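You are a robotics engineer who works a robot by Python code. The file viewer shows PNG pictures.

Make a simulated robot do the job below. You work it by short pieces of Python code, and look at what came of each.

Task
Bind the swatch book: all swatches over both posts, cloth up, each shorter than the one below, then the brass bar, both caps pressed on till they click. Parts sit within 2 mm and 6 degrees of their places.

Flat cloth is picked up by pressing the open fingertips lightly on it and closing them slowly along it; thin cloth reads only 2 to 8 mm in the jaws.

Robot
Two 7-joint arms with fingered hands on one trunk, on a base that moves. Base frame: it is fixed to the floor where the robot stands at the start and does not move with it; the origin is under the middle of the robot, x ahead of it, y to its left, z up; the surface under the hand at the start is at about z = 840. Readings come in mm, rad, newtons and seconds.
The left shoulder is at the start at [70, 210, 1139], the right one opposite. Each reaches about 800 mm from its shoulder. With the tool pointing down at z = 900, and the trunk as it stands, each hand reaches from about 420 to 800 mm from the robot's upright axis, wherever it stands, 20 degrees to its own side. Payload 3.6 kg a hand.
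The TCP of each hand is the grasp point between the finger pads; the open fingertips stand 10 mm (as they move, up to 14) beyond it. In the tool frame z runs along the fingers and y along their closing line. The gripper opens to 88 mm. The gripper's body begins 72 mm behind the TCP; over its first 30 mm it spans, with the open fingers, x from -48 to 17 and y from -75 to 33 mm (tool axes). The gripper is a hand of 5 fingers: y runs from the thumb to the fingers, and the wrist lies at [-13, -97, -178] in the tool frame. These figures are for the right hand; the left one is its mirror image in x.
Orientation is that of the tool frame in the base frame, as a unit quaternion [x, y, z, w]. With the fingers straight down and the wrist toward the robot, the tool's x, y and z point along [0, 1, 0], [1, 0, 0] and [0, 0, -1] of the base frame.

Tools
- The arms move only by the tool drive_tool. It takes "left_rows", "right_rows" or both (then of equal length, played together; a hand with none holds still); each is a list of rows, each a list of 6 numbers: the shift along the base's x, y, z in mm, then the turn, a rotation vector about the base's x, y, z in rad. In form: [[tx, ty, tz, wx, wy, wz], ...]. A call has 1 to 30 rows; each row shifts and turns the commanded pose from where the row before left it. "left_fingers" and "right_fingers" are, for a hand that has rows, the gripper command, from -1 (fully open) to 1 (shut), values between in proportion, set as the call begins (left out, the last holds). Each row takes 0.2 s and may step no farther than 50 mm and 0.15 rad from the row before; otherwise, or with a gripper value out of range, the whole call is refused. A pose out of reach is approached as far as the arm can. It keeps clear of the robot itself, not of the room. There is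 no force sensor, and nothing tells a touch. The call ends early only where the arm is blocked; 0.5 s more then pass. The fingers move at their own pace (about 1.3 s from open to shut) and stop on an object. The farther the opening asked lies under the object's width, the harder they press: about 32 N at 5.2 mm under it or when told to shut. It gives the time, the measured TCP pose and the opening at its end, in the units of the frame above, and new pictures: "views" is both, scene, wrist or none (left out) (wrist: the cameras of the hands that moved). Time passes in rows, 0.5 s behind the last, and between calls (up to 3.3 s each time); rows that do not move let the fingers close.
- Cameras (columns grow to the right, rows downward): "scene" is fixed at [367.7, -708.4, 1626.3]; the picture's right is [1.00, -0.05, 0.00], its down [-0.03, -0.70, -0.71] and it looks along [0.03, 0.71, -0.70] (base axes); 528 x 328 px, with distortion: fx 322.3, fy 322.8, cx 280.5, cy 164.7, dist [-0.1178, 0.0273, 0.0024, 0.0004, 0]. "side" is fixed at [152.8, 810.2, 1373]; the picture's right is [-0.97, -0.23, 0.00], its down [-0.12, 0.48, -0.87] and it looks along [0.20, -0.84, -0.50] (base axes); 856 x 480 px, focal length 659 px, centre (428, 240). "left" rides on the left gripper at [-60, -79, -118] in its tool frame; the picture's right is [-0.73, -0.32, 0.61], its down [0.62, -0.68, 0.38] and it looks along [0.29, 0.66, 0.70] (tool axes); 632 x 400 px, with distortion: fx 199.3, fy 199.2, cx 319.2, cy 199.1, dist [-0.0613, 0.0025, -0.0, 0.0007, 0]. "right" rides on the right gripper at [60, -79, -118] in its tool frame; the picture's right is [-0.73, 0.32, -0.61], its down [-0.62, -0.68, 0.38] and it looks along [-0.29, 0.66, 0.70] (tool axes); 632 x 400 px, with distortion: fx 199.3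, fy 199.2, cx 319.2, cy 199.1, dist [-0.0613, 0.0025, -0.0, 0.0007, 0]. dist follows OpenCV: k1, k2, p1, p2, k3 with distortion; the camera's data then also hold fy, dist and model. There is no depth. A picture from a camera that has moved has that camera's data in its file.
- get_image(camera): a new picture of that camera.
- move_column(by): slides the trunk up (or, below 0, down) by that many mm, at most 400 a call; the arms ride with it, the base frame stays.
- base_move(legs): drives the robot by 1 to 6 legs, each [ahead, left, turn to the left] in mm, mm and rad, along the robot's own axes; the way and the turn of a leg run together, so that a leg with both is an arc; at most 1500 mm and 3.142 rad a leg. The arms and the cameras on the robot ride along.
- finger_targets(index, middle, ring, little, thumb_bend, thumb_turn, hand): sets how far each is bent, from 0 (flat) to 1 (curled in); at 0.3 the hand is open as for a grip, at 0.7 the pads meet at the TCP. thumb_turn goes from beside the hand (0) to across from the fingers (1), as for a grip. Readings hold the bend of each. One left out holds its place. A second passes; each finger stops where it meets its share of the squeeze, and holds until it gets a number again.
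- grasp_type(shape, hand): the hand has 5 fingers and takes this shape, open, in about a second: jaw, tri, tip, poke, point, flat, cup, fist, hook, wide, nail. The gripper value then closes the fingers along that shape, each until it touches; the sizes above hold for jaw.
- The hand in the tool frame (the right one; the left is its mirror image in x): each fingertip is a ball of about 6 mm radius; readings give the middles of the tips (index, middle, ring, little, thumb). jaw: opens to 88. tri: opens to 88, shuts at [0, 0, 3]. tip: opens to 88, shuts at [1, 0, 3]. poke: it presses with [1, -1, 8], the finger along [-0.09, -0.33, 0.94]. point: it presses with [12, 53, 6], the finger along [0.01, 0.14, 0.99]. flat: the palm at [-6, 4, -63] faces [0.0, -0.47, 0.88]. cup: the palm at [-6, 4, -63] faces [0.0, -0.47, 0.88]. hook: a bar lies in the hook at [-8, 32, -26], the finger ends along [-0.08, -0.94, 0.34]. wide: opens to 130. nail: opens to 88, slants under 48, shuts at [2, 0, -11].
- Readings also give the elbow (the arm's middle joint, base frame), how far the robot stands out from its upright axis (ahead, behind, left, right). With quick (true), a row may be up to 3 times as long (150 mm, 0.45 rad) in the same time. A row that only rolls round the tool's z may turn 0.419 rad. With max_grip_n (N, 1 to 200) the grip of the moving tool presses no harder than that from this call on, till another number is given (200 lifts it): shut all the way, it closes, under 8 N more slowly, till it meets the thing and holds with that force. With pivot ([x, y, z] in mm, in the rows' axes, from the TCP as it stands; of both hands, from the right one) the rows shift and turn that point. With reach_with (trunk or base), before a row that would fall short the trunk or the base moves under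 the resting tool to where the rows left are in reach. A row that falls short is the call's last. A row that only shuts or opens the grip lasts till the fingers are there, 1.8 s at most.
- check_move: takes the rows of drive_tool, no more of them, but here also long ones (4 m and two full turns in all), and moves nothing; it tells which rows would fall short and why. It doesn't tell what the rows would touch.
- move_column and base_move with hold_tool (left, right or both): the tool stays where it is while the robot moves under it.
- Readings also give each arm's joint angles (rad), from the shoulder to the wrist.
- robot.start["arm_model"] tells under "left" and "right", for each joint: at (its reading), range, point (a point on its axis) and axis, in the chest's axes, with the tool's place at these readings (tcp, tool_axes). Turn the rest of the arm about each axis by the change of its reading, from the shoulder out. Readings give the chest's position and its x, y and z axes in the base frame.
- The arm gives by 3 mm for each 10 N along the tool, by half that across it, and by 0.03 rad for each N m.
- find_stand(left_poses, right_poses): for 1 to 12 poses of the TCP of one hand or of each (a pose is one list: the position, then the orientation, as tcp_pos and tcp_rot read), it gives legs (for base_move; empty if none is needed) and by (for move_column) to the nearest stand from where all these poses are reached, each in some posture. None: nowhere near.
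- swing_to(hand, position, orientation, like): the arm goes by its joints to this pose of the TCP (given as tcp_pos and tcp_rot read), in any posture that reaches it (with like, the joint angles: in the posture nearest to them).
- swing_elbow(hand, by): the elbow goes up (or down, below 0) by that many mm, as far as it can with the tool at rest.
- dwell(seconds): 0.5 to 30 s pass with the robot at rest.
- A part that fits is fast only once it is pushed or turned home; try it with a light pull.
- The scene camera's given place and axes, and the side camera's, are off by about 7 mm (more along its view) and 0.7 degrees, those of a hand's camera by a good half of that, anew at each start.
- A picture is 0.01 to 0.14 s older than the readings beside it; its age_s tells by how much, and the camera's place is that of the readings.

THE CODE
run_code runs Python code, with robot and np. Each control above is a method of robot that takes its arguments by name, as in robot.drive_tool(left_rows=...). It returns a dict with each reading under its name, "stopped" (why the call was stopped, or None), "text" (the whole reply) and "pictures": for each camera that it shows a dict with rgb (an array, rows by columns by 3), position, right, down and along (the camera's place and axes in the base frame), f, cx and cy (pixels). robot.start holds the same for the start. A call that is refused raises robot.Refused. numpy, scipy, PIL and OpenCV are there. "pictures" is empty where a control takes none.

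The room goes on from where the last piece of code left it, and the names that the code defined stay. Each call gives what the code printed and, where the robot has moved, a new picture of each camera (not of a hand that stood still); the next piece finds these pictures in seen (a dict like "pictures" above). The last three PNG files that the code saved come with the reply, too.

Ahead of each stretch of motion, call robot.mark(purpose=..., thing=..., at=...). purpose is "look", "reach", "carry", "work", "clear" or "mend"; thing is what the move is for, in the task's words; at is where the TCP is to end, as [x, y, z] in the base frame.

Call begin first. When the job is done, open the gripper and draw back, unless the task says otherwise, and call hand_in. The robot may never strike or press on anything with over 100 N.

Request:
begin()

```text
The code runs in /workdir/runs/start0.
t: 0.0
left_tcp_pos: [548.5, 149.7, 1083.0]
left_tcp_rot: [0.707, 0.707, -0.001, -0.001]
left_gripper_width: 87.7
left_shape: jaw
left_bend: [0.3, 0.3, 0.3, 0.3, 0.3, 0.97]
left_fingertips: [[-5.2, 48.9, 2.3], [8.6, 49.5, 3.6], [23.0, 49.6, -0.1], [35.2, 48.3, -15.6], [0.5, -50.7, 1.7]]
left_joint angles: [2.157, 0.75, -1.918, 1.874, 1.405, -1.215, 1.161]
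left_elbow: [280.1, 399.1, 1269.1]
right_tcp_pos: [432.3, -261.9, 1098.7]
right_tcp_rot: [0.707, 0.707, 0.0, 0.0]
right_gripper_width: 87.7
right_shape: jaw
right_bend: [0.3, 0.3, 0.3, 0.3, 0.3, 0.97]
right_fingertips: [[4.8, 49.4, 2.4], [-9.0, 49.8, 3.3], [-23.1, 50.1, -0.1], [-36.6, 48.0, -16.5], [-0.5, -49.7, 0.7]]
right_joint angles: [-0.077, 2.155, 0.37, 2.281, 1.641, -0.969, 1.004]
right_elbow: [109.0, -460.2, 1316.0]
trunk travel left (down, up): [-675.0, 265.0]
robot x, y, heading: [0.0, 3.0, -0.002]
stands out: [612.0, 267.0, 471.0, 539.0]
chest position: [1.8, -1.1, 1139.4]
chest axes: [[1.0, 0.0, -0.0023], [0.0, 1.0, 0.0004], [0.0023, -0.0004, 1.0]]
at 0 s; pictures: scene, right, left, side
```

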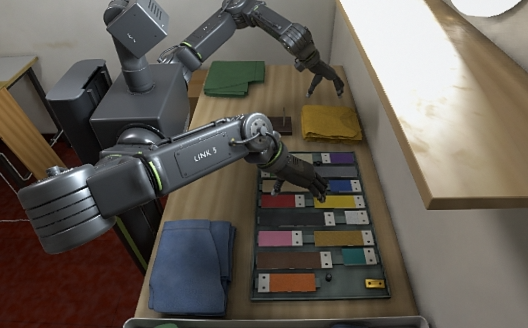

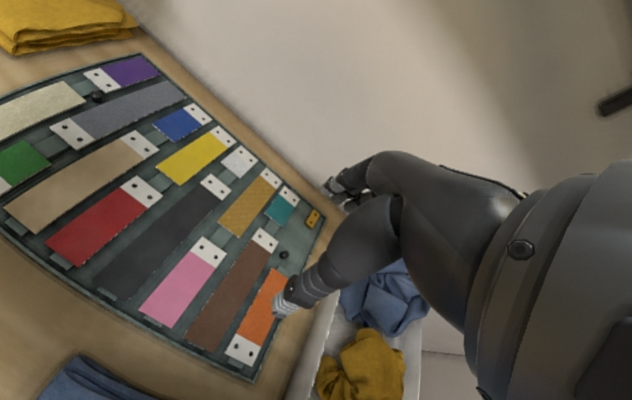

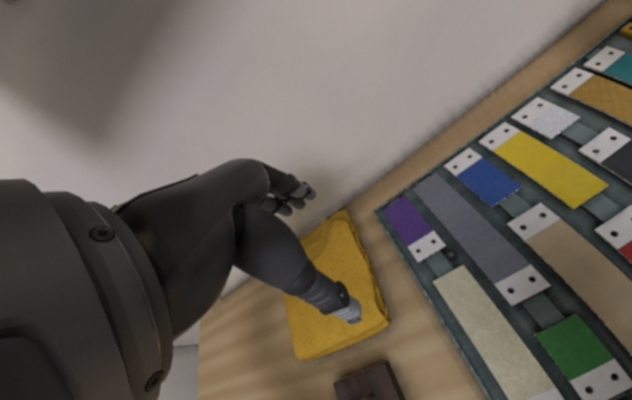

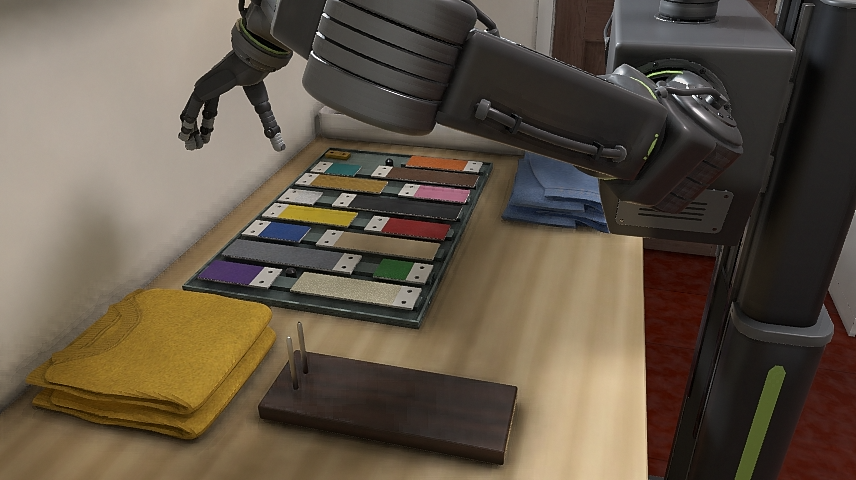

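```python
import cv2, json
from PIL import Image
S=robot.start
print(S.keys())
for k,v in S['pictures'].items():
    print(k,{a:(b if a!='rgb' else b.shape) for a,b in v.items()})
print(S['arm_model'])
def crop(p,box,s,name):
    im=p['rgb'] if isinstance(p,dict) else p
    x0,y0,x1,y1=box
    c=cv2.resize(im[y0:y1,x0:x1],None,fx=s,fy=s,interpolation=cv2.INTER_CUBIC)
    Image.fromarray(c).save(name)
P0=S['pictures']
crop(P0['side'],(160,130,520,350),4,'a.png')
crop(P0['scene'],(230,90,410,310),6,'b.png')
crop(P0['right'],(0,40,340,400),4,'c.png')
```

```text
dict_keys(['stopped', 'text', 't', 'left_tcp_pos', 'left_tcp_rot', 'left_gripper_width', 'left_shape', 'left_bend', 'left_fingertips', 'left_joint angles', 'left_elbow', 'right_tcp_pos', 'right_tcp_rot', 'right_gripper_width', 'right_shape', 'right_bend', 'right_fingertips', 'right_joint angles', 'right_elbow', 'trunk travel left (down, up)', 'robot x, y, heading', 'stands out', 'chest position', 'chest axes', 'pictures', 'arm_model'])
scene {'position': array([ 367.7, -708.4, 1626.3]), 'right': array([ 0.9989, -0.0473,  0.    ]), 'down': array([-0.0332, -0.7021, -0.7113]), 'along': array([ 0.0336,  0.7105, -0.7029]), 'f': 322.3, 'cx': 280.5, 'cy': 164.7, 'fy': 322.8, 'dist': array([-0.1178,  0.0273,  0.0024,  0.0004,  0.    ]), 'model': 'radial', 'age_s': 0.036, 'rgb': (328, 528, 3)}
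right {'position': array([ 352. , -201.1, 1216.4]), 'right': array([ 0.3223, -0.7258,  0.6078]), 'down': array([-0.6803, -0.624 , -0.3844]), 'along': array([ 0.6582, -0.2896, -0.6948]), 'f': 199.3, 'cx': 319.2, 'cy': 199.1, 'fy': 199.2, 'dist': array([-0.0613,  0.0025, -0.    ,  0.0007,  0.    ]), 'model': 'radial', 'age_s': 0.044, 'rgb': (400, 632, 3)}
left {'position': array([ 469.5,   90.4, 1200.9]), 'right': array([-0.3219, -0.7277, -0.6058]), 'down': array([-0.6833,  0.6214, -0.3835]), 'along': array([ 0.6554,  0.2905, -0.6971]), 'f': 199.3, 'cx': 319.2, 'cy': 199.1, 'fy': 199.2, 'dist': array([-0.0613,  0.0025, -0.    ,  0.0007,  0.    ]), 'model': 'radial', 'age_s': 0.022, 'rgb': (400, 632, 3)}
side {'position': array([ 152.8,  810.2, 1373. ]), 'right': array([-0.9723, -0.2338,  0.    ]), 'down': array([-0.1166,  0.4848, -0.8668]), 'along': array([ 0.2027, -0.8428, -0.4986]), 'f': 659.4, 'cx': 428.0, 'cy': 240.0, 'age_s': 0.031, 'rgb': (480, 856, 3)}
{'left': {'at': [2.15793, 0.75102, -1.91812, 1.87396, 1.40499, -1.21562, 1.16064], 'range': [[-1.15192, 2.96706], [-0.40143, 2.56563], [-2.56563, 2.56563], [0.03491, 2.51327], [-2.86234, 2.86234], [-1.41372, 1.41372], [-3.00197, 3.00197]], 'point': [[67.4, 142.8, 0.2], [67.4, 210.7, 0.2], [123.3, 273.5, 37.6], [274.9, 400.1, 127.0], [345.4, 332.9, 134.2], [446.0, 162.7, 124.1], [479.3, 162.7, 80.3]], 'axis': [[0.0, -1.0, 0.0004], [-0.5559, 0.0003, 0.8313], [-0.6077, -0.6825, -0.4061], [0.3296, 0.2485, -0.9108], [-0.5082, 0.8598, 0.0507], [-0.7304, -0.399, -0.5543], [-0.6046, 0.0002, 0.7965]], 'slides': [False, False, False, False, False, False, False], 'tcp': [543.5, 150.0, -53.3], 'tool_axes': [[-0.0002, 1.0, -0.0004], [1.0, 0.0002, 0.0035], [0.0035, -0.0004, -1.0]]}, 'right': {'at': [-0.07767, 2.15478, 0.37018, 2.28097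, 1.64026, -0.96779, 1.00356], 'range': [[-1.15192, 2.96706], [-0.40143, 2.56563], [-2.56563, 2.56563], [0.03491, 2.51327], [-2.86234, 2.86234], [-1.41372, 1.41372], [-3.00197, 3.00197]], 'point': [[67.4, -141.9, 0.4], [67.4, -209.9, 0.4], [71.2, -286.6, 51.0], [107.8, -459.9, 175.9], [191.6, -409.8, 175.3], [329.3, -272.1, 138.9], [362.5, -272.1, 95.1]], 'axis': [[0.0, -1.0, 0.0004], [-0.9972, 0.0, 0.0752], [0.0415, -0.834, 0.5502], [-0.3023, 0.5144, 0.8025], [0.6951, 0.6951, -0.1837], [0.6717, -0.5368, 0.5105], [0.6052, 0.0003, -0.7961]], 'slides': [False, False, False, False, False, False, False], 'tcp': [426.9, -259.5, -38.5], 'tool_axes': [[-0.0006, 1.0, -0.0001], [1.0, 0.0006, 0.0043], [0.0043, -0.0001, -1.0]]}}
at 0 s; pictures: a.png, b.png, c.png
```

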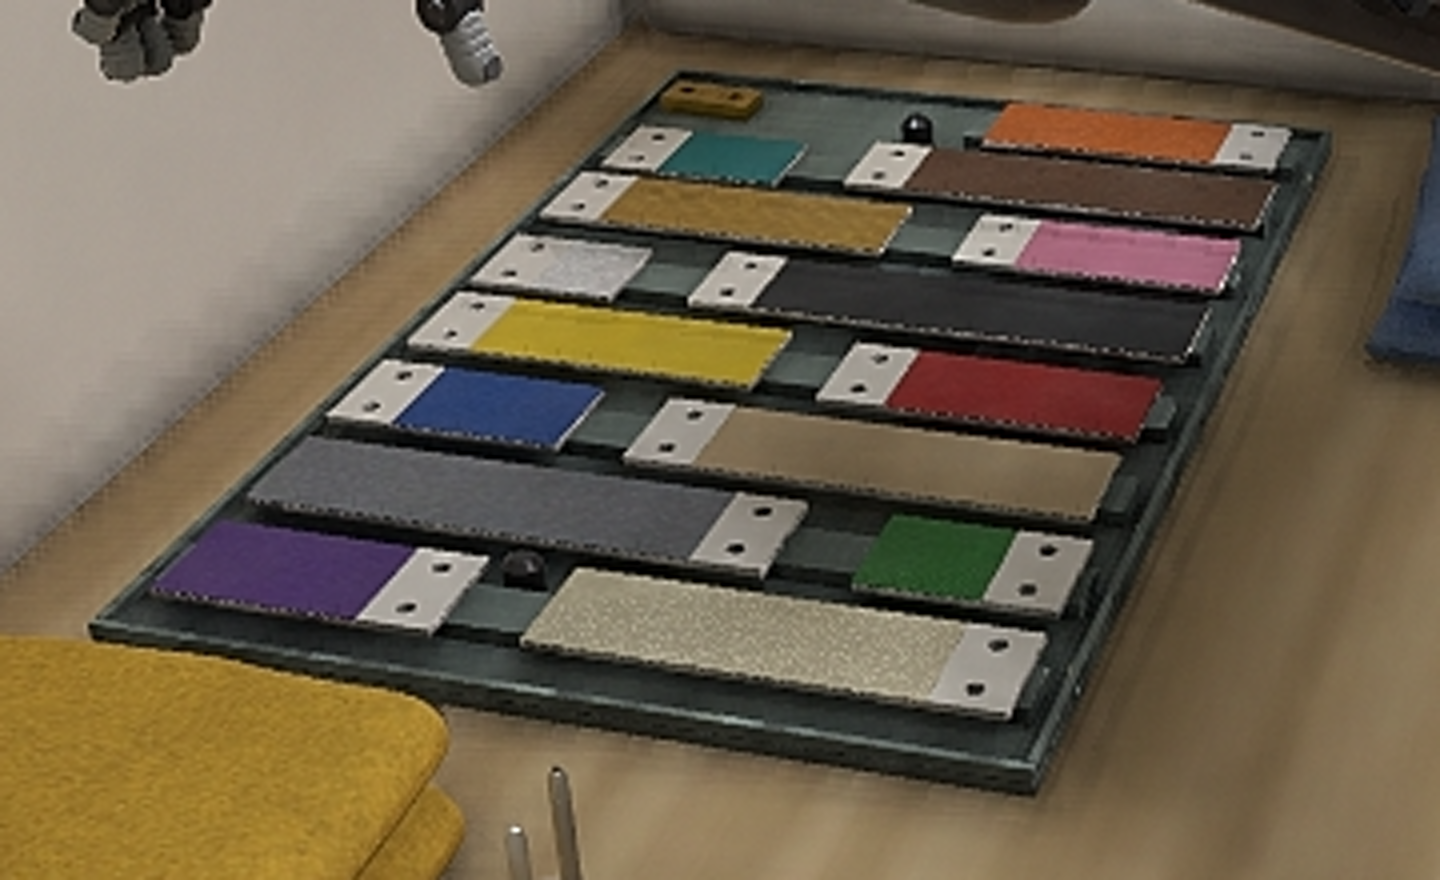

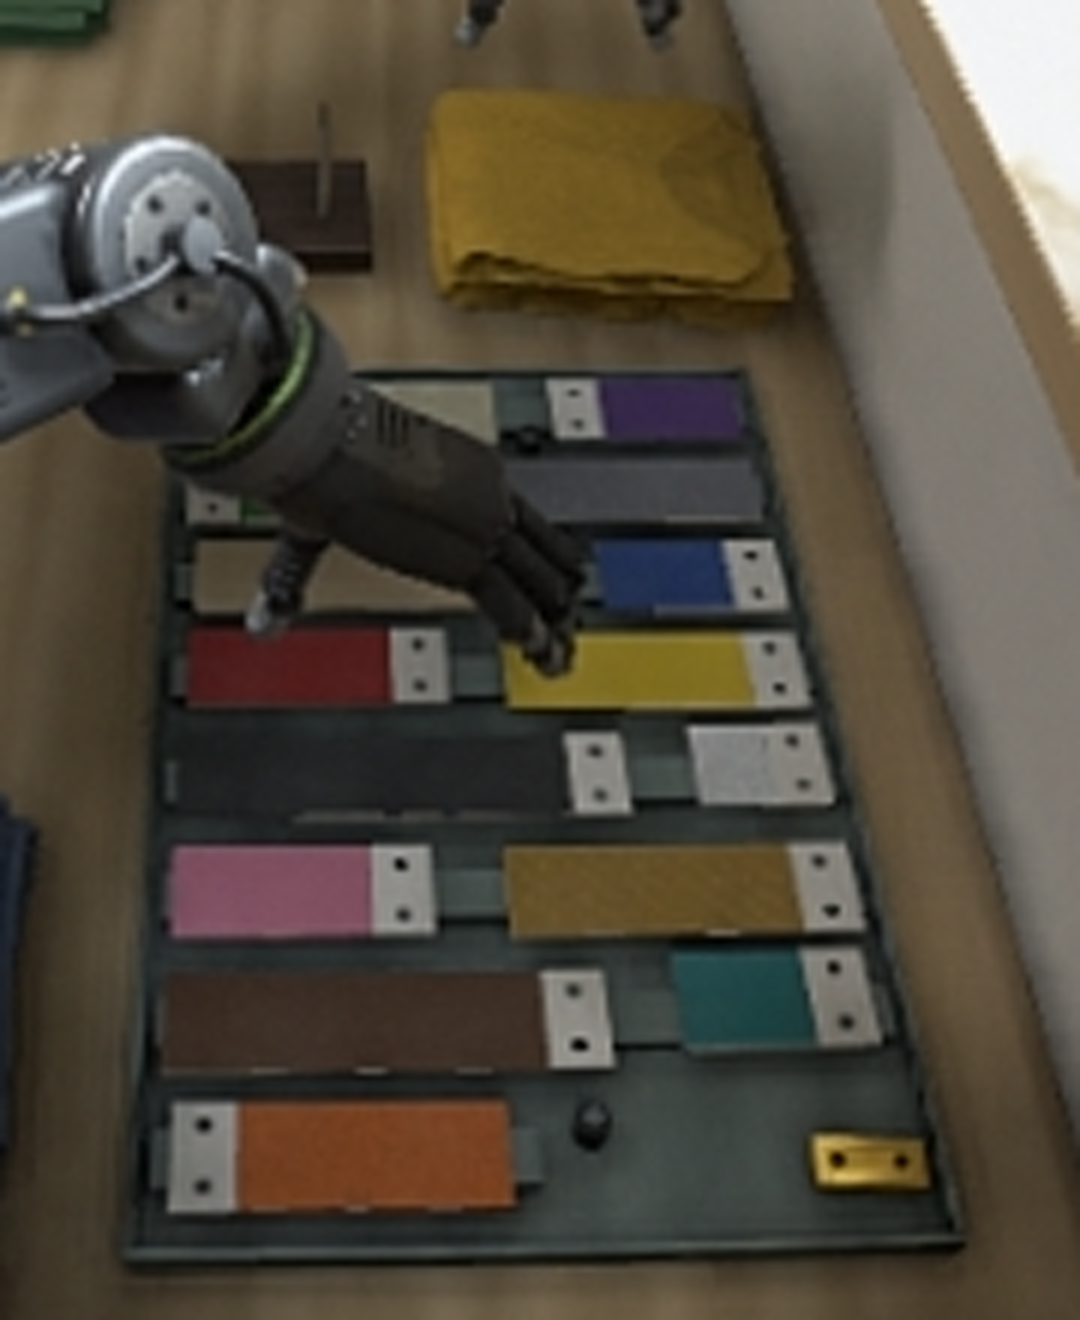

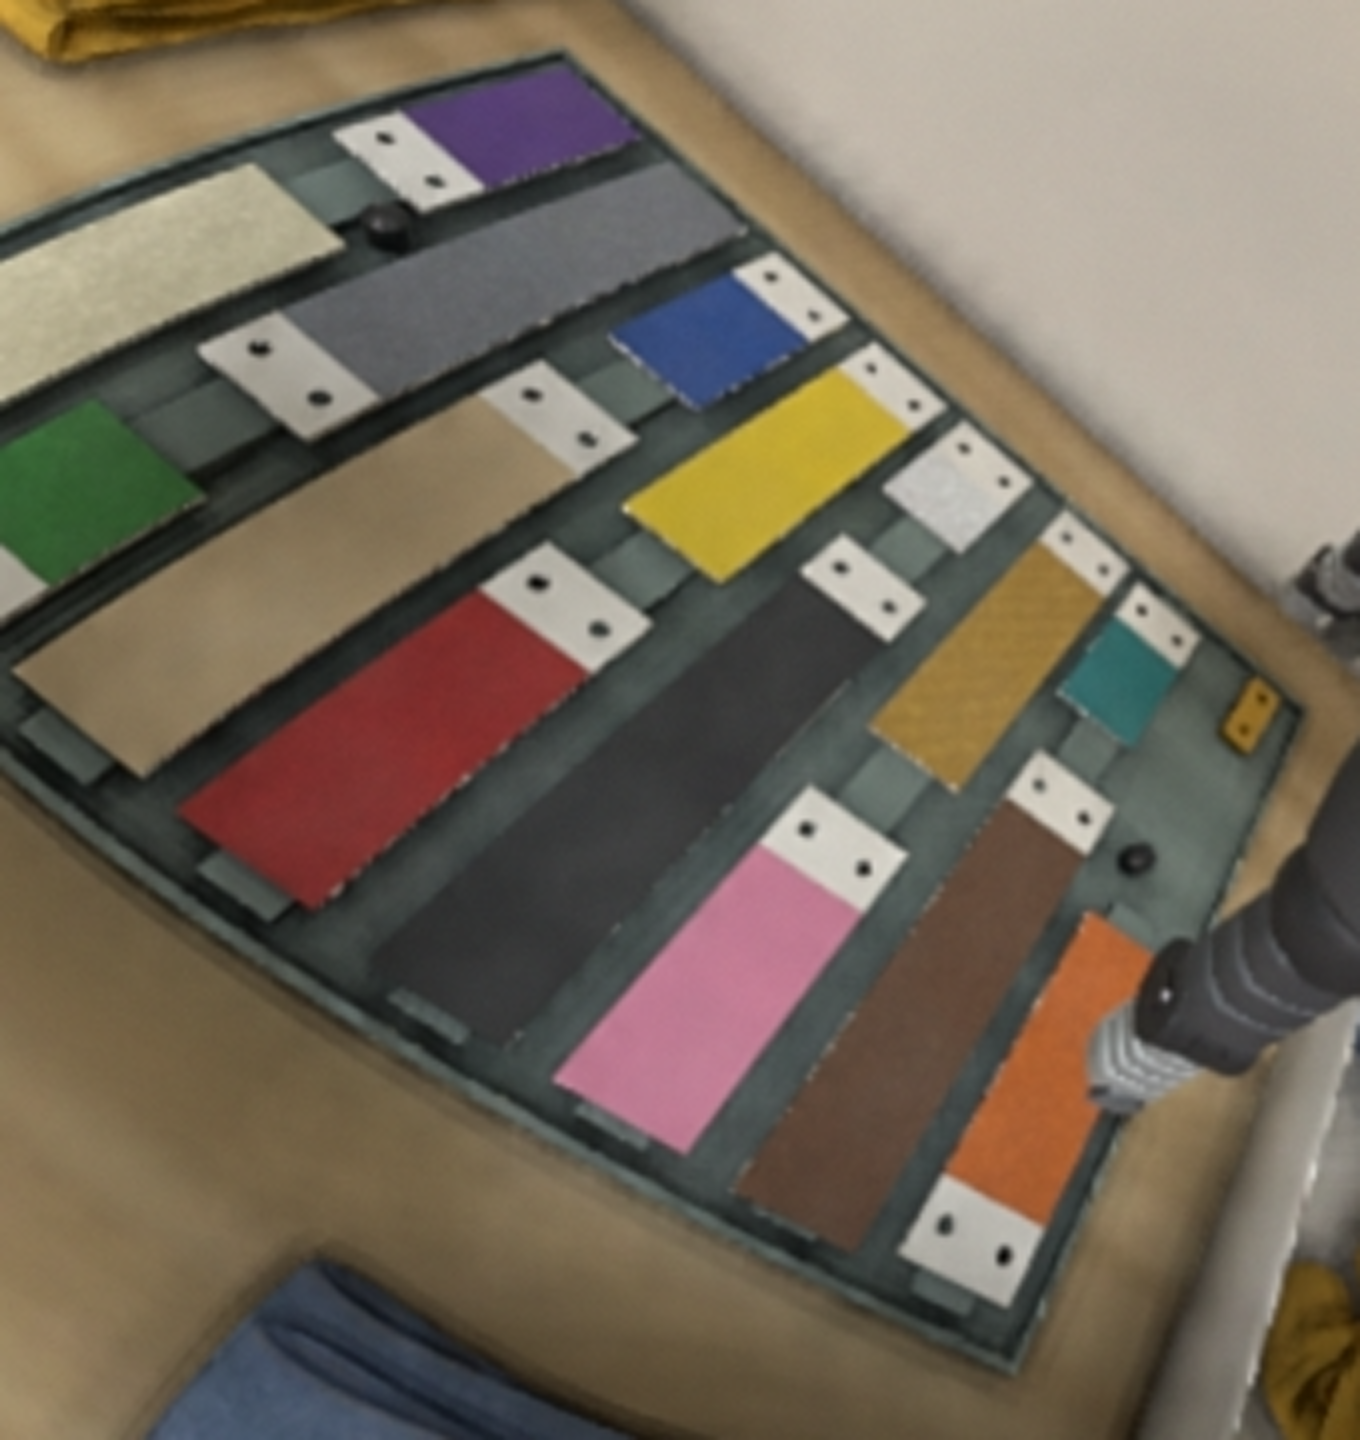

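```python
crop(P0['side'],(240,300,540,480),5,'a.png')
crop(P0['left'],(320,0,632,400),4,'b.png')
crop(P0['side'],(270,310,330,400),14,'c.png')
import os
print(os.getcwd(), os.listdir('.'))
print([m for m in dir(robot) if not m.startswith('_')])
```

```text
/workdir/runs/start0 ['now.json', '.link', '.new', 'a.png', '.mark', 'c.png', '.shown', 'printed.txt', 'pics', 'b.png']
['Refused', 'start']
at 0 s; pictures: a.png, b.png, c.png
```

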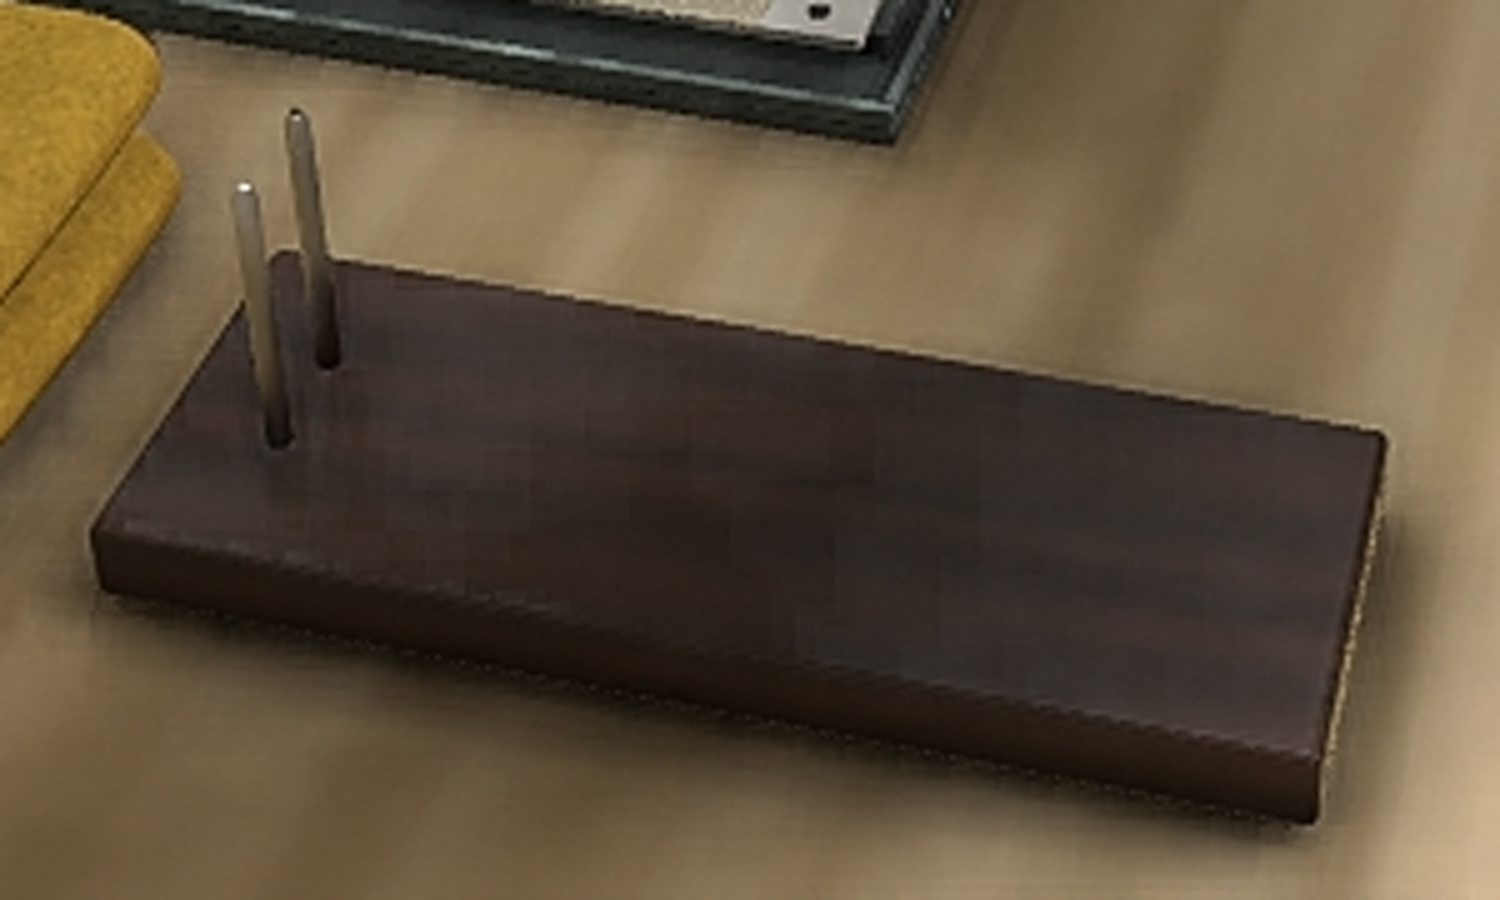

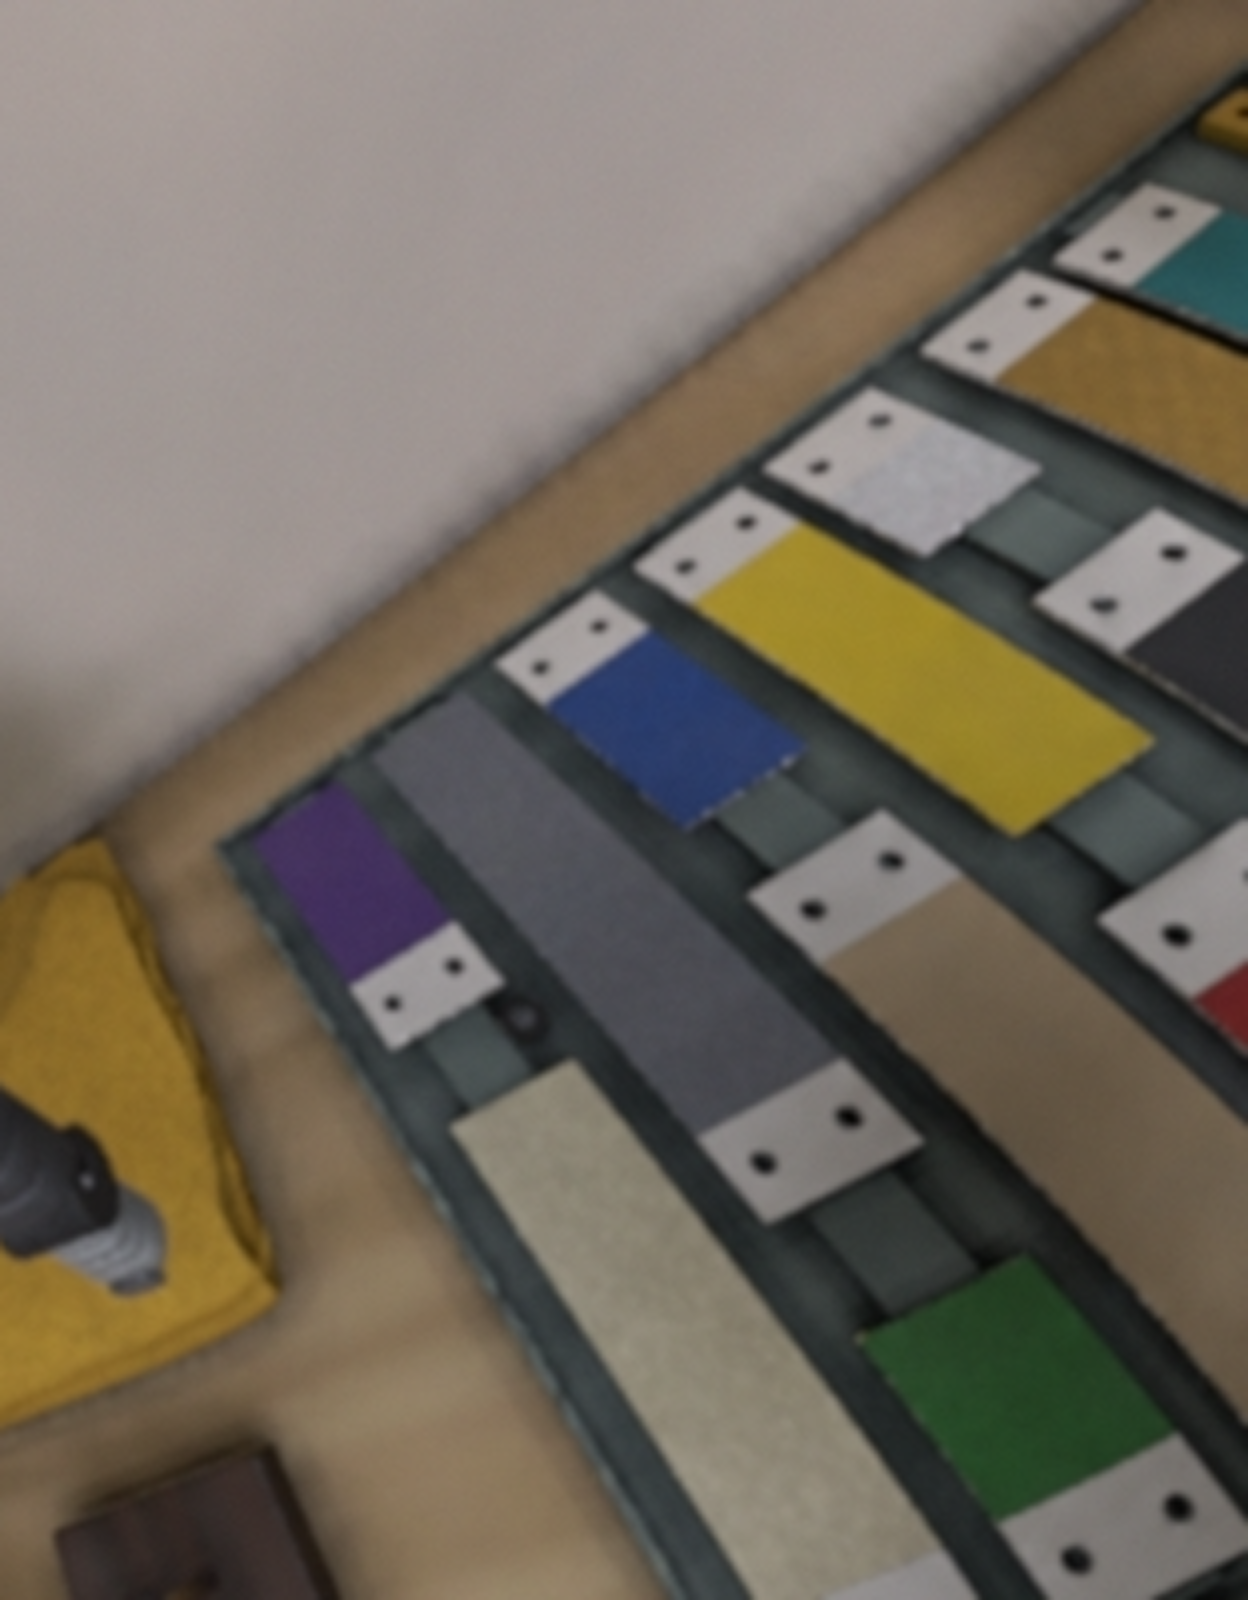

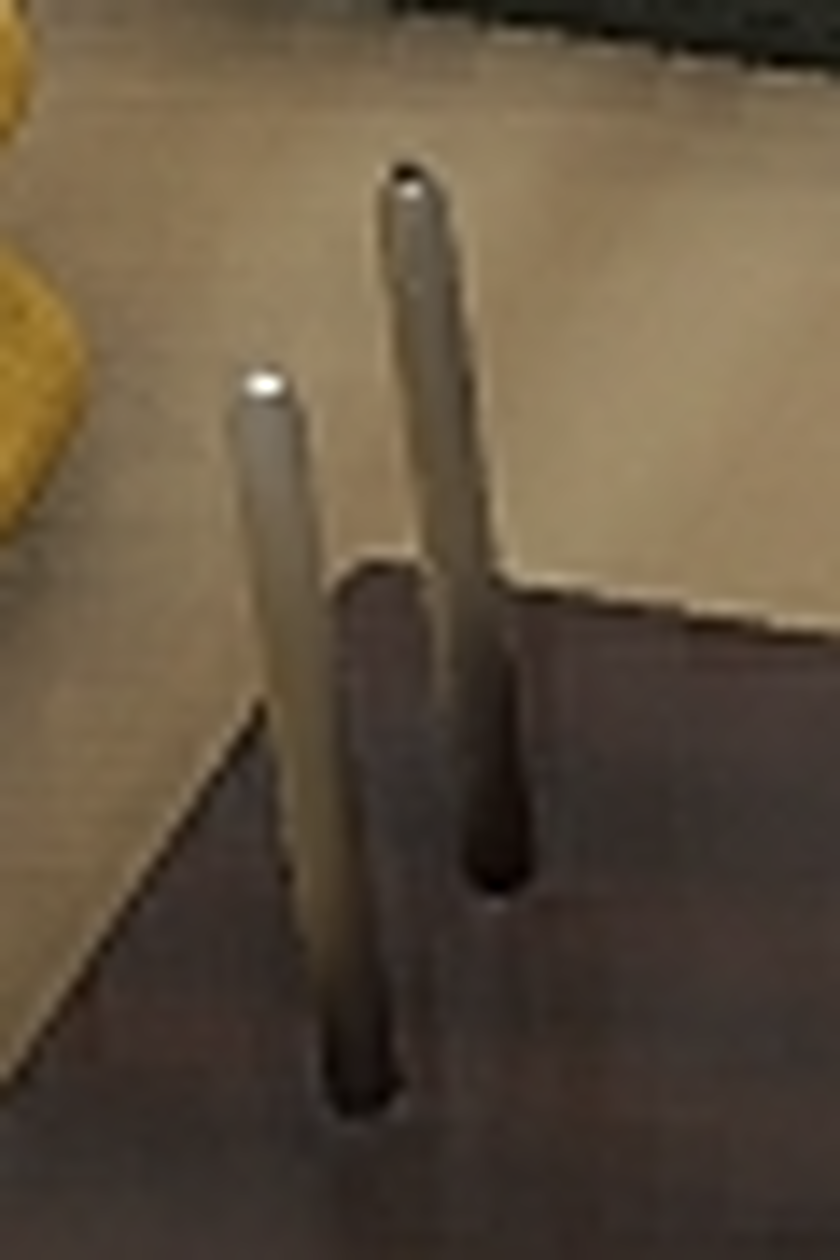

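```python
from scipy.spatial.transform import Rotation as Rot
from scipy.optimize import least_squares
np.set_printoptions(precision=2,suppress=True,linewidth=160)
def grab(cam,n=4):
    ims=[];
    for i in range(n):
        r=robot.get_image(camera=cam)
        p=r['pictures'][cam]; ims.append(p['rgb'].astype(np.float32))
    p=dict(p); p['avg']=np.mean(ims,0); p['rgb']=np.clip(p['avg']+.5,0,255).astype(np.uint8); p['name']=cam
    p['read']={k:v for k,v in r.items() if k not in('pictures',)}
    return p
A={c:grab(c) for c in ['side','scene','left','right']}
print(A['right']['read'])
for c in A: print(c,A[c]['position'],A[c]['along'])
crop(A['side'],(160,130,520,350),4,'a.png')
```

```text
{'stopped': None, 'text': 'taken', 'taken': ''}
side [ 152.8  810.2 1373. ] [ 0.2  -0.84 -0.5 ]
scene [ 367.7 -708.4 1626.3] [ 0.03  0.71 -0.7 ]
left [ 469.5   90.4 1200.9] [ 0.66  0.29 -0.7 ]
right [ 352.  -201.1 1216.4] [ 0.66 -0.29 -0.69]
at 0 s; pictures: a.png
```

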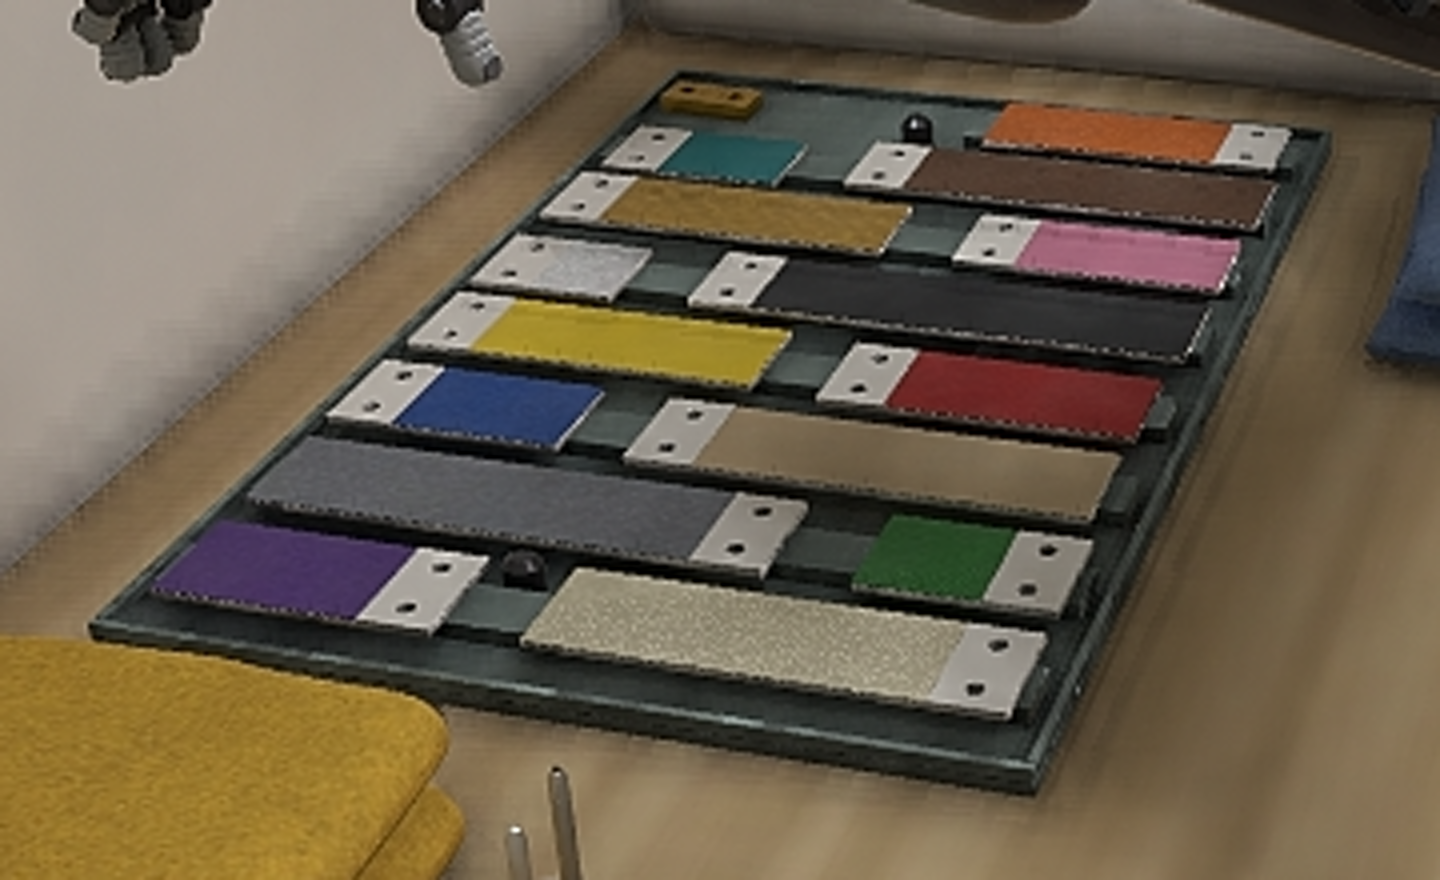

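```python
CAL={c:np.zeros(6) for c in ['side','scene','left','right']}  # rotvec (cam axes), shift (cam axes)
def campose(p,cal=None):
    c=CAL[p['name']] if cal is None else cal
    R=np.array([p['right'],p['down'],p['along']]).T
    U,_,Vt=np.linalg.svd(R); R=U@Vt
    return R@Rot.from_rotvec(c[:3]).as_matrix(), np.array(p['position'])+R@c[3:6]
def projRC(p,R,C,X):
    X=np.asarray(X,float); q=(X-C)@R
    x=q[...,0]/q[...,2]; y=q[...,1]/q[...,2]
    d=p.get('dist')
    if d is not None:
        r2=x*x+y*y; k=1+d[0]*r2+d[1]*r2*r2+d[4]*r2**3
        x,y=x*k+2*d[2]*x*y+d[3]*(r2+2*x*x), y*k+d[2]*(r2+2*y*y)+2*d[3]*x*y
    return np.stack([p['f']*x+p['cx'],p.get('fy',p['f'])*y+p['cy']],-1)
def proj(p,X,cal=None):
    R,C=campose(p,cal); return projRC(p,R,C,X)
def ray(p,uv,cal=None):
    R,C=campose(p,cal); uv=np.asarray(uv,float)
    xd=(uv[...,0]-p['cx'])/p['f']; yd=(uv[...,1]-p['cy'])/p.get('fy',p['f'])
    x,y=xd.copy(),yd.copy(); d=p.get('dist')
    if d is not None:
        for i in range(40):
            r2=x*x+y*y; k=1+d[0]*r2+d[1]*r2*r2+d[4]*r2**3
            x,y=(xd-2*d[2]*x*y-d[3]*(r2+2*x*x))/k,(yd-d[2]*(r2+2*y*y)-2*d[3]*x*y)/k
    v=np.stack([x,y,np.ones_like(x)],-1)@R.T
    return C,v/np.linalg.norm(v,axis=-1,keepdims=True)
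def onz(p,uv,z,cal=None):
    C,v=ray(p,uv,cal); return C+v*((z-C[2])/v[...,2])[...,None]
def un(xy,o,s): return np.array([o[0]+(xy[0]+.5)/s-.5,o[1]+(xy[1]+.5)/s-.5])
def blob(p,uv,r=3.0):
    g=p['avg'].mean(2) if 'avg' in p else p['rgb'].astype(float).mean(2)
    uv=np.array(uv,float)
    for it in range(5):
        x0,y0=int(round(uv[0])),int(round(uv[1])); n=int(r+2)
        ys,xs=np.mgrid[y0-n:y0+n+1,x0-n:x0+n+1]
        if y0-n<0 or x0-n<0 or y0+n>=g.shape[0] or x0+n>=g.shape[1]: return uv
        w=g[ys,xs]; d=np.hypot(xs-uv[0],ys-uv[1])
        bg=np.median(w[(d>r-0.7)&(d<r+0.8)]); lo=w[d<r].min()
        ww=np.clip((bg-w)/(bg-lo+1e-6)-0.15,0,0.5)*np.clip(r-d+0.5,0,1)
        uv=np.array([(ww*xs).sum(),(ww*ys).sum()])/ww.sum()
    return uv
raw={'side':((160,130),4,dict(purple=[(405,607),(441,567)],cream=[(975,689),(997,645)],grey=[(735,548),(762,512)],green=[(1027,589),(1047,550)],blue=[(371,406),(403,375)],tan=[(666,447),(694,414)],yellow=[(450,333),(477,305)],red=[(858,388),(879,358)],white=[(509,273),(537,246)],black=[(726,292),(750,265)],ochre=[(579,206),(600,184)],pink=[(989,252),(1005,227)],teal=[(638,160),(657,136)],brown=[(878,175),(898,153)],orange=[(1244,156),(1257,134)],bar=[(688,90),(735,96)])),
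'right':((0,40),4,dict(purple=[(385,137),(433,181)],grey=[(259,348),(319,398)],blue=[(770,276),(813,316)],tan=[(531,394),(587,439)],yellow=[(871,368),(913,405)],red=[(537,582),(598,628)],white=[(963,448),(1003,481)],black=[(840,568),(888,607)],ochre=[(1066,538),(1103,569)],pink=[(806,829),(863,868)],teal=[(1141,610),(1177,640)],brown=[(1038,784),(1083,818)],orange=[(945,1224),(1003,1255)],bar=[(1262,698),(1243,729)])),
'left':((320,0),4,dict(purple=[(392,1003),(454,966)],grey=[(763,1162),(848,1116)],green=[(1076,1559),(1178,1507)],blue=[(541,667),(598,626)],tan=[(813,909),(890,860)],yellow=[(685,567),(745,523)],red=[(1177,935),None],white=[(819,467),(879,420)],black=[(1103,605),(1173,552)],ochre=[(978,345),(1036,301)],teal=[(1112,255),(1163,212)])),
'scene':((230,90),6,dict(purple=[(573,393),(577,424)],green=[None,(212,507)],blue=[(750,555),(758,593)],yellow=[(769,648),(779,688)],red=[(418,645),(419,685)],white=[(792,741),(803,783)],black=[(595,751),(600,794)],ochre=[(819,861),(831,910)],pink=[(400,864),(403,914)],teal=[(833,968),(846,1021)],brown=[(573,990),(579,1044)],orange=[(203,1124),(202,1186)],bar=[(837+64,1161),(837,1160)]))}
OBS=[]
for c,(o,s,d) in raw.items():
    for n,l in d.items():
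        for i,xy in enumerate(l):
            if xy is None: continue
            u0=un(xy,o,s); u=blob(A[c],u0,{'side':2.8,'scene':2.2,'left':4,'right':3}[c]) if n!='bar' else u0
            if np.linalg.norm(u-u0)>0.6: print(c,n,i,u-u0)
            OBS.append((A[c],n,i,u))
names=list(raw['side'][2].keys())
cams=['side','scene','left','right']
def unpack(x):
    cal={c:x[6*i:6*i+6] for i,c in enumerate(cams)}
    z,zb,sp=x[24:27]; H={}
    for j,n in enumerate(names):
        cx,cy,th=x[27+3*j:30+3*j]
        d=np.array([-np.sin(th),np.cos(th),0])*sp/2; m=np.array([cx,cy,zb if n=='bar' else z])
        H[n]=np.array([m+d,m-d])
    return cal,H
def res(x):
    cal,H=unpack(x); r=[]
    RC={}
    for p,n,i,u in OBS:
        if id(p) not in RC: RC[id(p)]=campose(p,cal[p['name']])
        r+=list((projRC(p,*RC[id(p)],H[n][i])-u)/0.2)
    for c in cams:
        k=1 if c in('side','scene') else .55
        r+=list(cal[c][:3]/(0.008*k))+list(cal[c][3:]/(np.array([4,4,7])*k))
    return np.array(r)
x0=np.zeros(27+3*len(names)); x0[24:27]=[852,852,25]
for j,n in enumerate(names):
    h=[onz(A['side'],un(q,(160,130),4),852) for q in raw['side'][2][n]]
    x0[27+3*j:29+3*j]=((h[0]+h[1])/2)[:2]; x0[29+3*j]=0 if n!='bar' else -1.57
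sol=least_squares(res,x0,loss='soft_l1',x_scale='jac')
cal,H=unpack(sol.x); print('rms px',np.sqrt(np.mean(res(sol.x)[:-24]**2))*.2,sol.x[24:27])
for c in cams: print(c,np.degrees(cal[c][:3]),cal[c][3:]); CAL[c]=cal[c].copy()
for j,n in enumerate(names): print(n,sol.x[27+3*j:29+3*j],round(np.degrees(sol.x[29+3*j]),1))
cov=np.linalg.inv(sol.jac.T@sol.jac); print(np.sqrt(np.diag(cov))[24:33])
```

```text
side yellow 1 [ 0.32 -0.69]
side white 0 [-0.22  2.22]
side white 1 [ 0.22 -2.2 ]
side black 1 [ 1.12 -4.06]
side ochre 0 [-0.75  1.93]
side ochre 1 [ 0.84 -1.48]
side teal 0 [0.13 3.21]
side teal 1 [ 0.49 -2.26]
side brown 0 [-0.64  2.83]
side brown 1 [ 1.97 -3.25]
side orange 0 [-0.26  4.45]
side orange 1 [ 0.2  -2.32]
scene purple 0 [-0.01 -2.68]
scene green 1 [ 0.7  -2.11]
rms px 0.7307099294181842 [861.14 858.12  26.93]
side [-0.14 -0.4   0.56] [ 0.81  0.25 -2.32]
scene [-0.02  0.3  -0.75] [-1.04 -4.65  1.37]
left [ 0.11  0.03 -0.1 ] [ 0.01 -1.18  0.6 ]
right [-0.09  0.11 -0.14] [-0.39  0.76  1.69]
purple [567.46 102.49] -1.7
cream [358.74 106.18] -1.8
grey [467.16  40.56] -1.7
green [356.77  43.83] -1.3
blue [646.34 -28.84] -2.1
tan [518.54 -23.62] -1.9
yellow [642.95 -93.33] -1.1
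red [460.29 -84.4 ] -2.0
white [ 641.98 -152.83] -1.4
black [ 541.81 -155.11] -2.2
ochre [ 639.8  -223.45] -2.0
pink [ 441.66 -216.85] -1.3
teal [ 633.54 -280.72] -1.0
brown [ 513.51 -285.6 ] -2.8
orange [ 349.04 -343.76] -2.0
bar [ 629.79 -357.63] -95.4
[2.85 2.93 0.16 2.27 1.87 0.01 1.93 1.84 0.01]
at 0 s; pictures: none, as the robot has not moved
```

```python
def gray(p): return p['avg'].mean(2) if 'avg' in p else p['rgb'].astype(float).mean(2)
def holefit(p,uv,z,rad=6.5,r0=3.0,full=False):
    g=gray(p); X=onz(p,np.array(uv,float),z)
    J=np.stack([(proj(p,X+e)-proj(p,X-e))/2 for e in np.eye(3)[:2]],1) # px per mm
    Ji=np.linalg.inv(J); n=int(np.abs(J).sum(1).max()*rad+2)
    x0,y0=int(round(uv[0])),int(round(uv[1]))
    ys,xs=np.mgrid[y0-n:y0+n+1,x0-n:x0+n+1]; pts=np.stack([xs.ravel(),ys.ravel()],1)
    ok=(np.linalg.norm((pts-uv)@Ji.T,axis=1)<rad)|(np.linalg.norm(pts-uv,axis=1)<1.9)
    ok&=(pts[:,0]>=0)&(pts[:,1]>=0)&(pts[:,0]<g.shape[1])&(pts[:,1]<g.shape[0])
    pts=pts[ok]; v=g[pts[:,1],pts[:,0]]
    def model(q):
        d=pts-q[:2]; m=d@Ji.T; rr=np.linalg.norm(m,axis=1)+1e-6
        gr=np.linalg.norm((m/rr[:,None])@Ji,axis=1)+1e-6
        return q[2]-q[3]/(1+np.exp(np.clip((rr-q[4])/gr/q[5],-30,30)))
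    q0=np.r_[uv,np.percentile(v,80),np.ptp(v),r0,0.45]
    s=least_squares(lambda q:model(q)-v,q0,bounds=(np.r_[np.array(uv)-3,0,0,1.5,0.15],np.r_[np.array(uv)+3,300,300,5,1.5]),loss='soft_l1',f_scale=8)
    return s.x if full else s.x[:2]
OBS=[]
rads={c:[] for c in cams}
for c,(o,s,d) in raw.items():
    for n,l in d.items():
        for i,xy in enumerate(l):
            if xy is None: continue
            u0=un(xy,o,s)
            if n!='bar':
                q=holefit(A[c],u0,860,full=True); u=q[:2]; rads[c].append(q[4])
            else: u=u0
            if np.linalg.norm(u-u0)>0.5: print(c,n,i,u-u0)
            OBS.append((A[c],n,i,u))
print({c:np.median(r) for c,r in rads.items()})
sol=least_squares(res,sol.x,loss='soft_l1',x_scale='jac')
cal,H=unpack(sol.x); print('rms px',np.sqrt(np.mean(res(sol.x)[:-24]**2))*.2,sol.x[24:27])
for c in cams: print(c,np.degrees(cal[c][:3]),cal[c][3:]); CAL[c]=cal[c].copy()
for j,n in enumerate(names): print(n,sol.x[27+3*j:29+3*j],round(np.degrees(sol.x[29+3*j]),1))
def ortho(p,box,z,s=3):
    x0,x1,y0,y1=box
    xs=np.arange(x0,x1,1/s); ys=np.arange(y1,y0,-1/s)
    X,Y=np.meshgrid(xs,ys); uv=proj(p,np.stack([X,Y,np.full_like(X,z)],-1)).astype(np.float32)
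    return cv2.remap(p['rgb'],uv[...,0],uv[...,1],cv2.INTER_CUBIC)
def grid(im,box,s,step=20):
    im=im.copy(); x0,x1,y0,y1=box
    for x in range(int(np.ceil(x0/step)*step),int(x1),step):
        u=int(round((x-x0)*s)); cv2.line(im,(u,0),(u,8),(0,255,255),1); cv2.putText(im,str(x),(u-12,20),0,.35,(0,255,255),1)
    for y in range(int(np.ceil(y0/step)*step),int(y1),step):
        v=int(round((y1-y)*s)); cv2.line(im,(0,v),(8,v),(0,255,255),1); cv2.putText(im,str(y),(10,v+4),0,.35,(0,255,255),1)
    return im
zS=sol.x[24]
bx=(300,700,-400,160)
for c,f in [('side','a'),('right','b'),('scene','c')]:
    Image.fromarray(grid(ortho(A[c],bx,zS,2.5),bx,2.5)).save(f+'.png')
```

```text
side purple 0 [0.68 0.05]
{'side': np.float64(3.1326318991205184), 'scene': np.float64(3.061314014842298), 'left': np.float64(2.7901460168830345), 'right': np.float64(2.8155211829721427)}
rms px 0.0870375318554617 [861.87 858.97  26.83]
side [-0.12 -0.35  0.6 ] [ 0.73  0.02 -2.3 ]
scene [ 0.15  0.16 -0.57] [ 0.8  -3.15  0.63]
left [ 0.11  0.07 -0.07] [ 0.13 -1.02 -0.  ]
right [-0.14  0.15 -0.12] [-0.74  0.81  0.68]
purple [566.56 102.12] -1.6
cream [358.06 105.89] -1.9
grey [466.43  40.42] -1.7
green [356.06  43.67] -1.6
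blue [645.36 -29.02] -2.6
tan [517.68 -23.73] -1.8
yellow [641.9  -93.38] -1.1
red [459.46 -84.31] -2.1
white [ 640.74 -152.81] -1.4
black [ 540.79 -154.98] -2.1
ochre [ 638.66 -223.35] -1.5
pink [ 440.71 -216.62] -1.6
teal [ 632.37 -280.62] -1.0
brown [ 512.5 -285.5] -2.5
orange [ 347.98 -343.35] -1.7
bar [ 628.48 -357.58] -95.5
at 0 s; pictures: a.png, b.png, c.png
```

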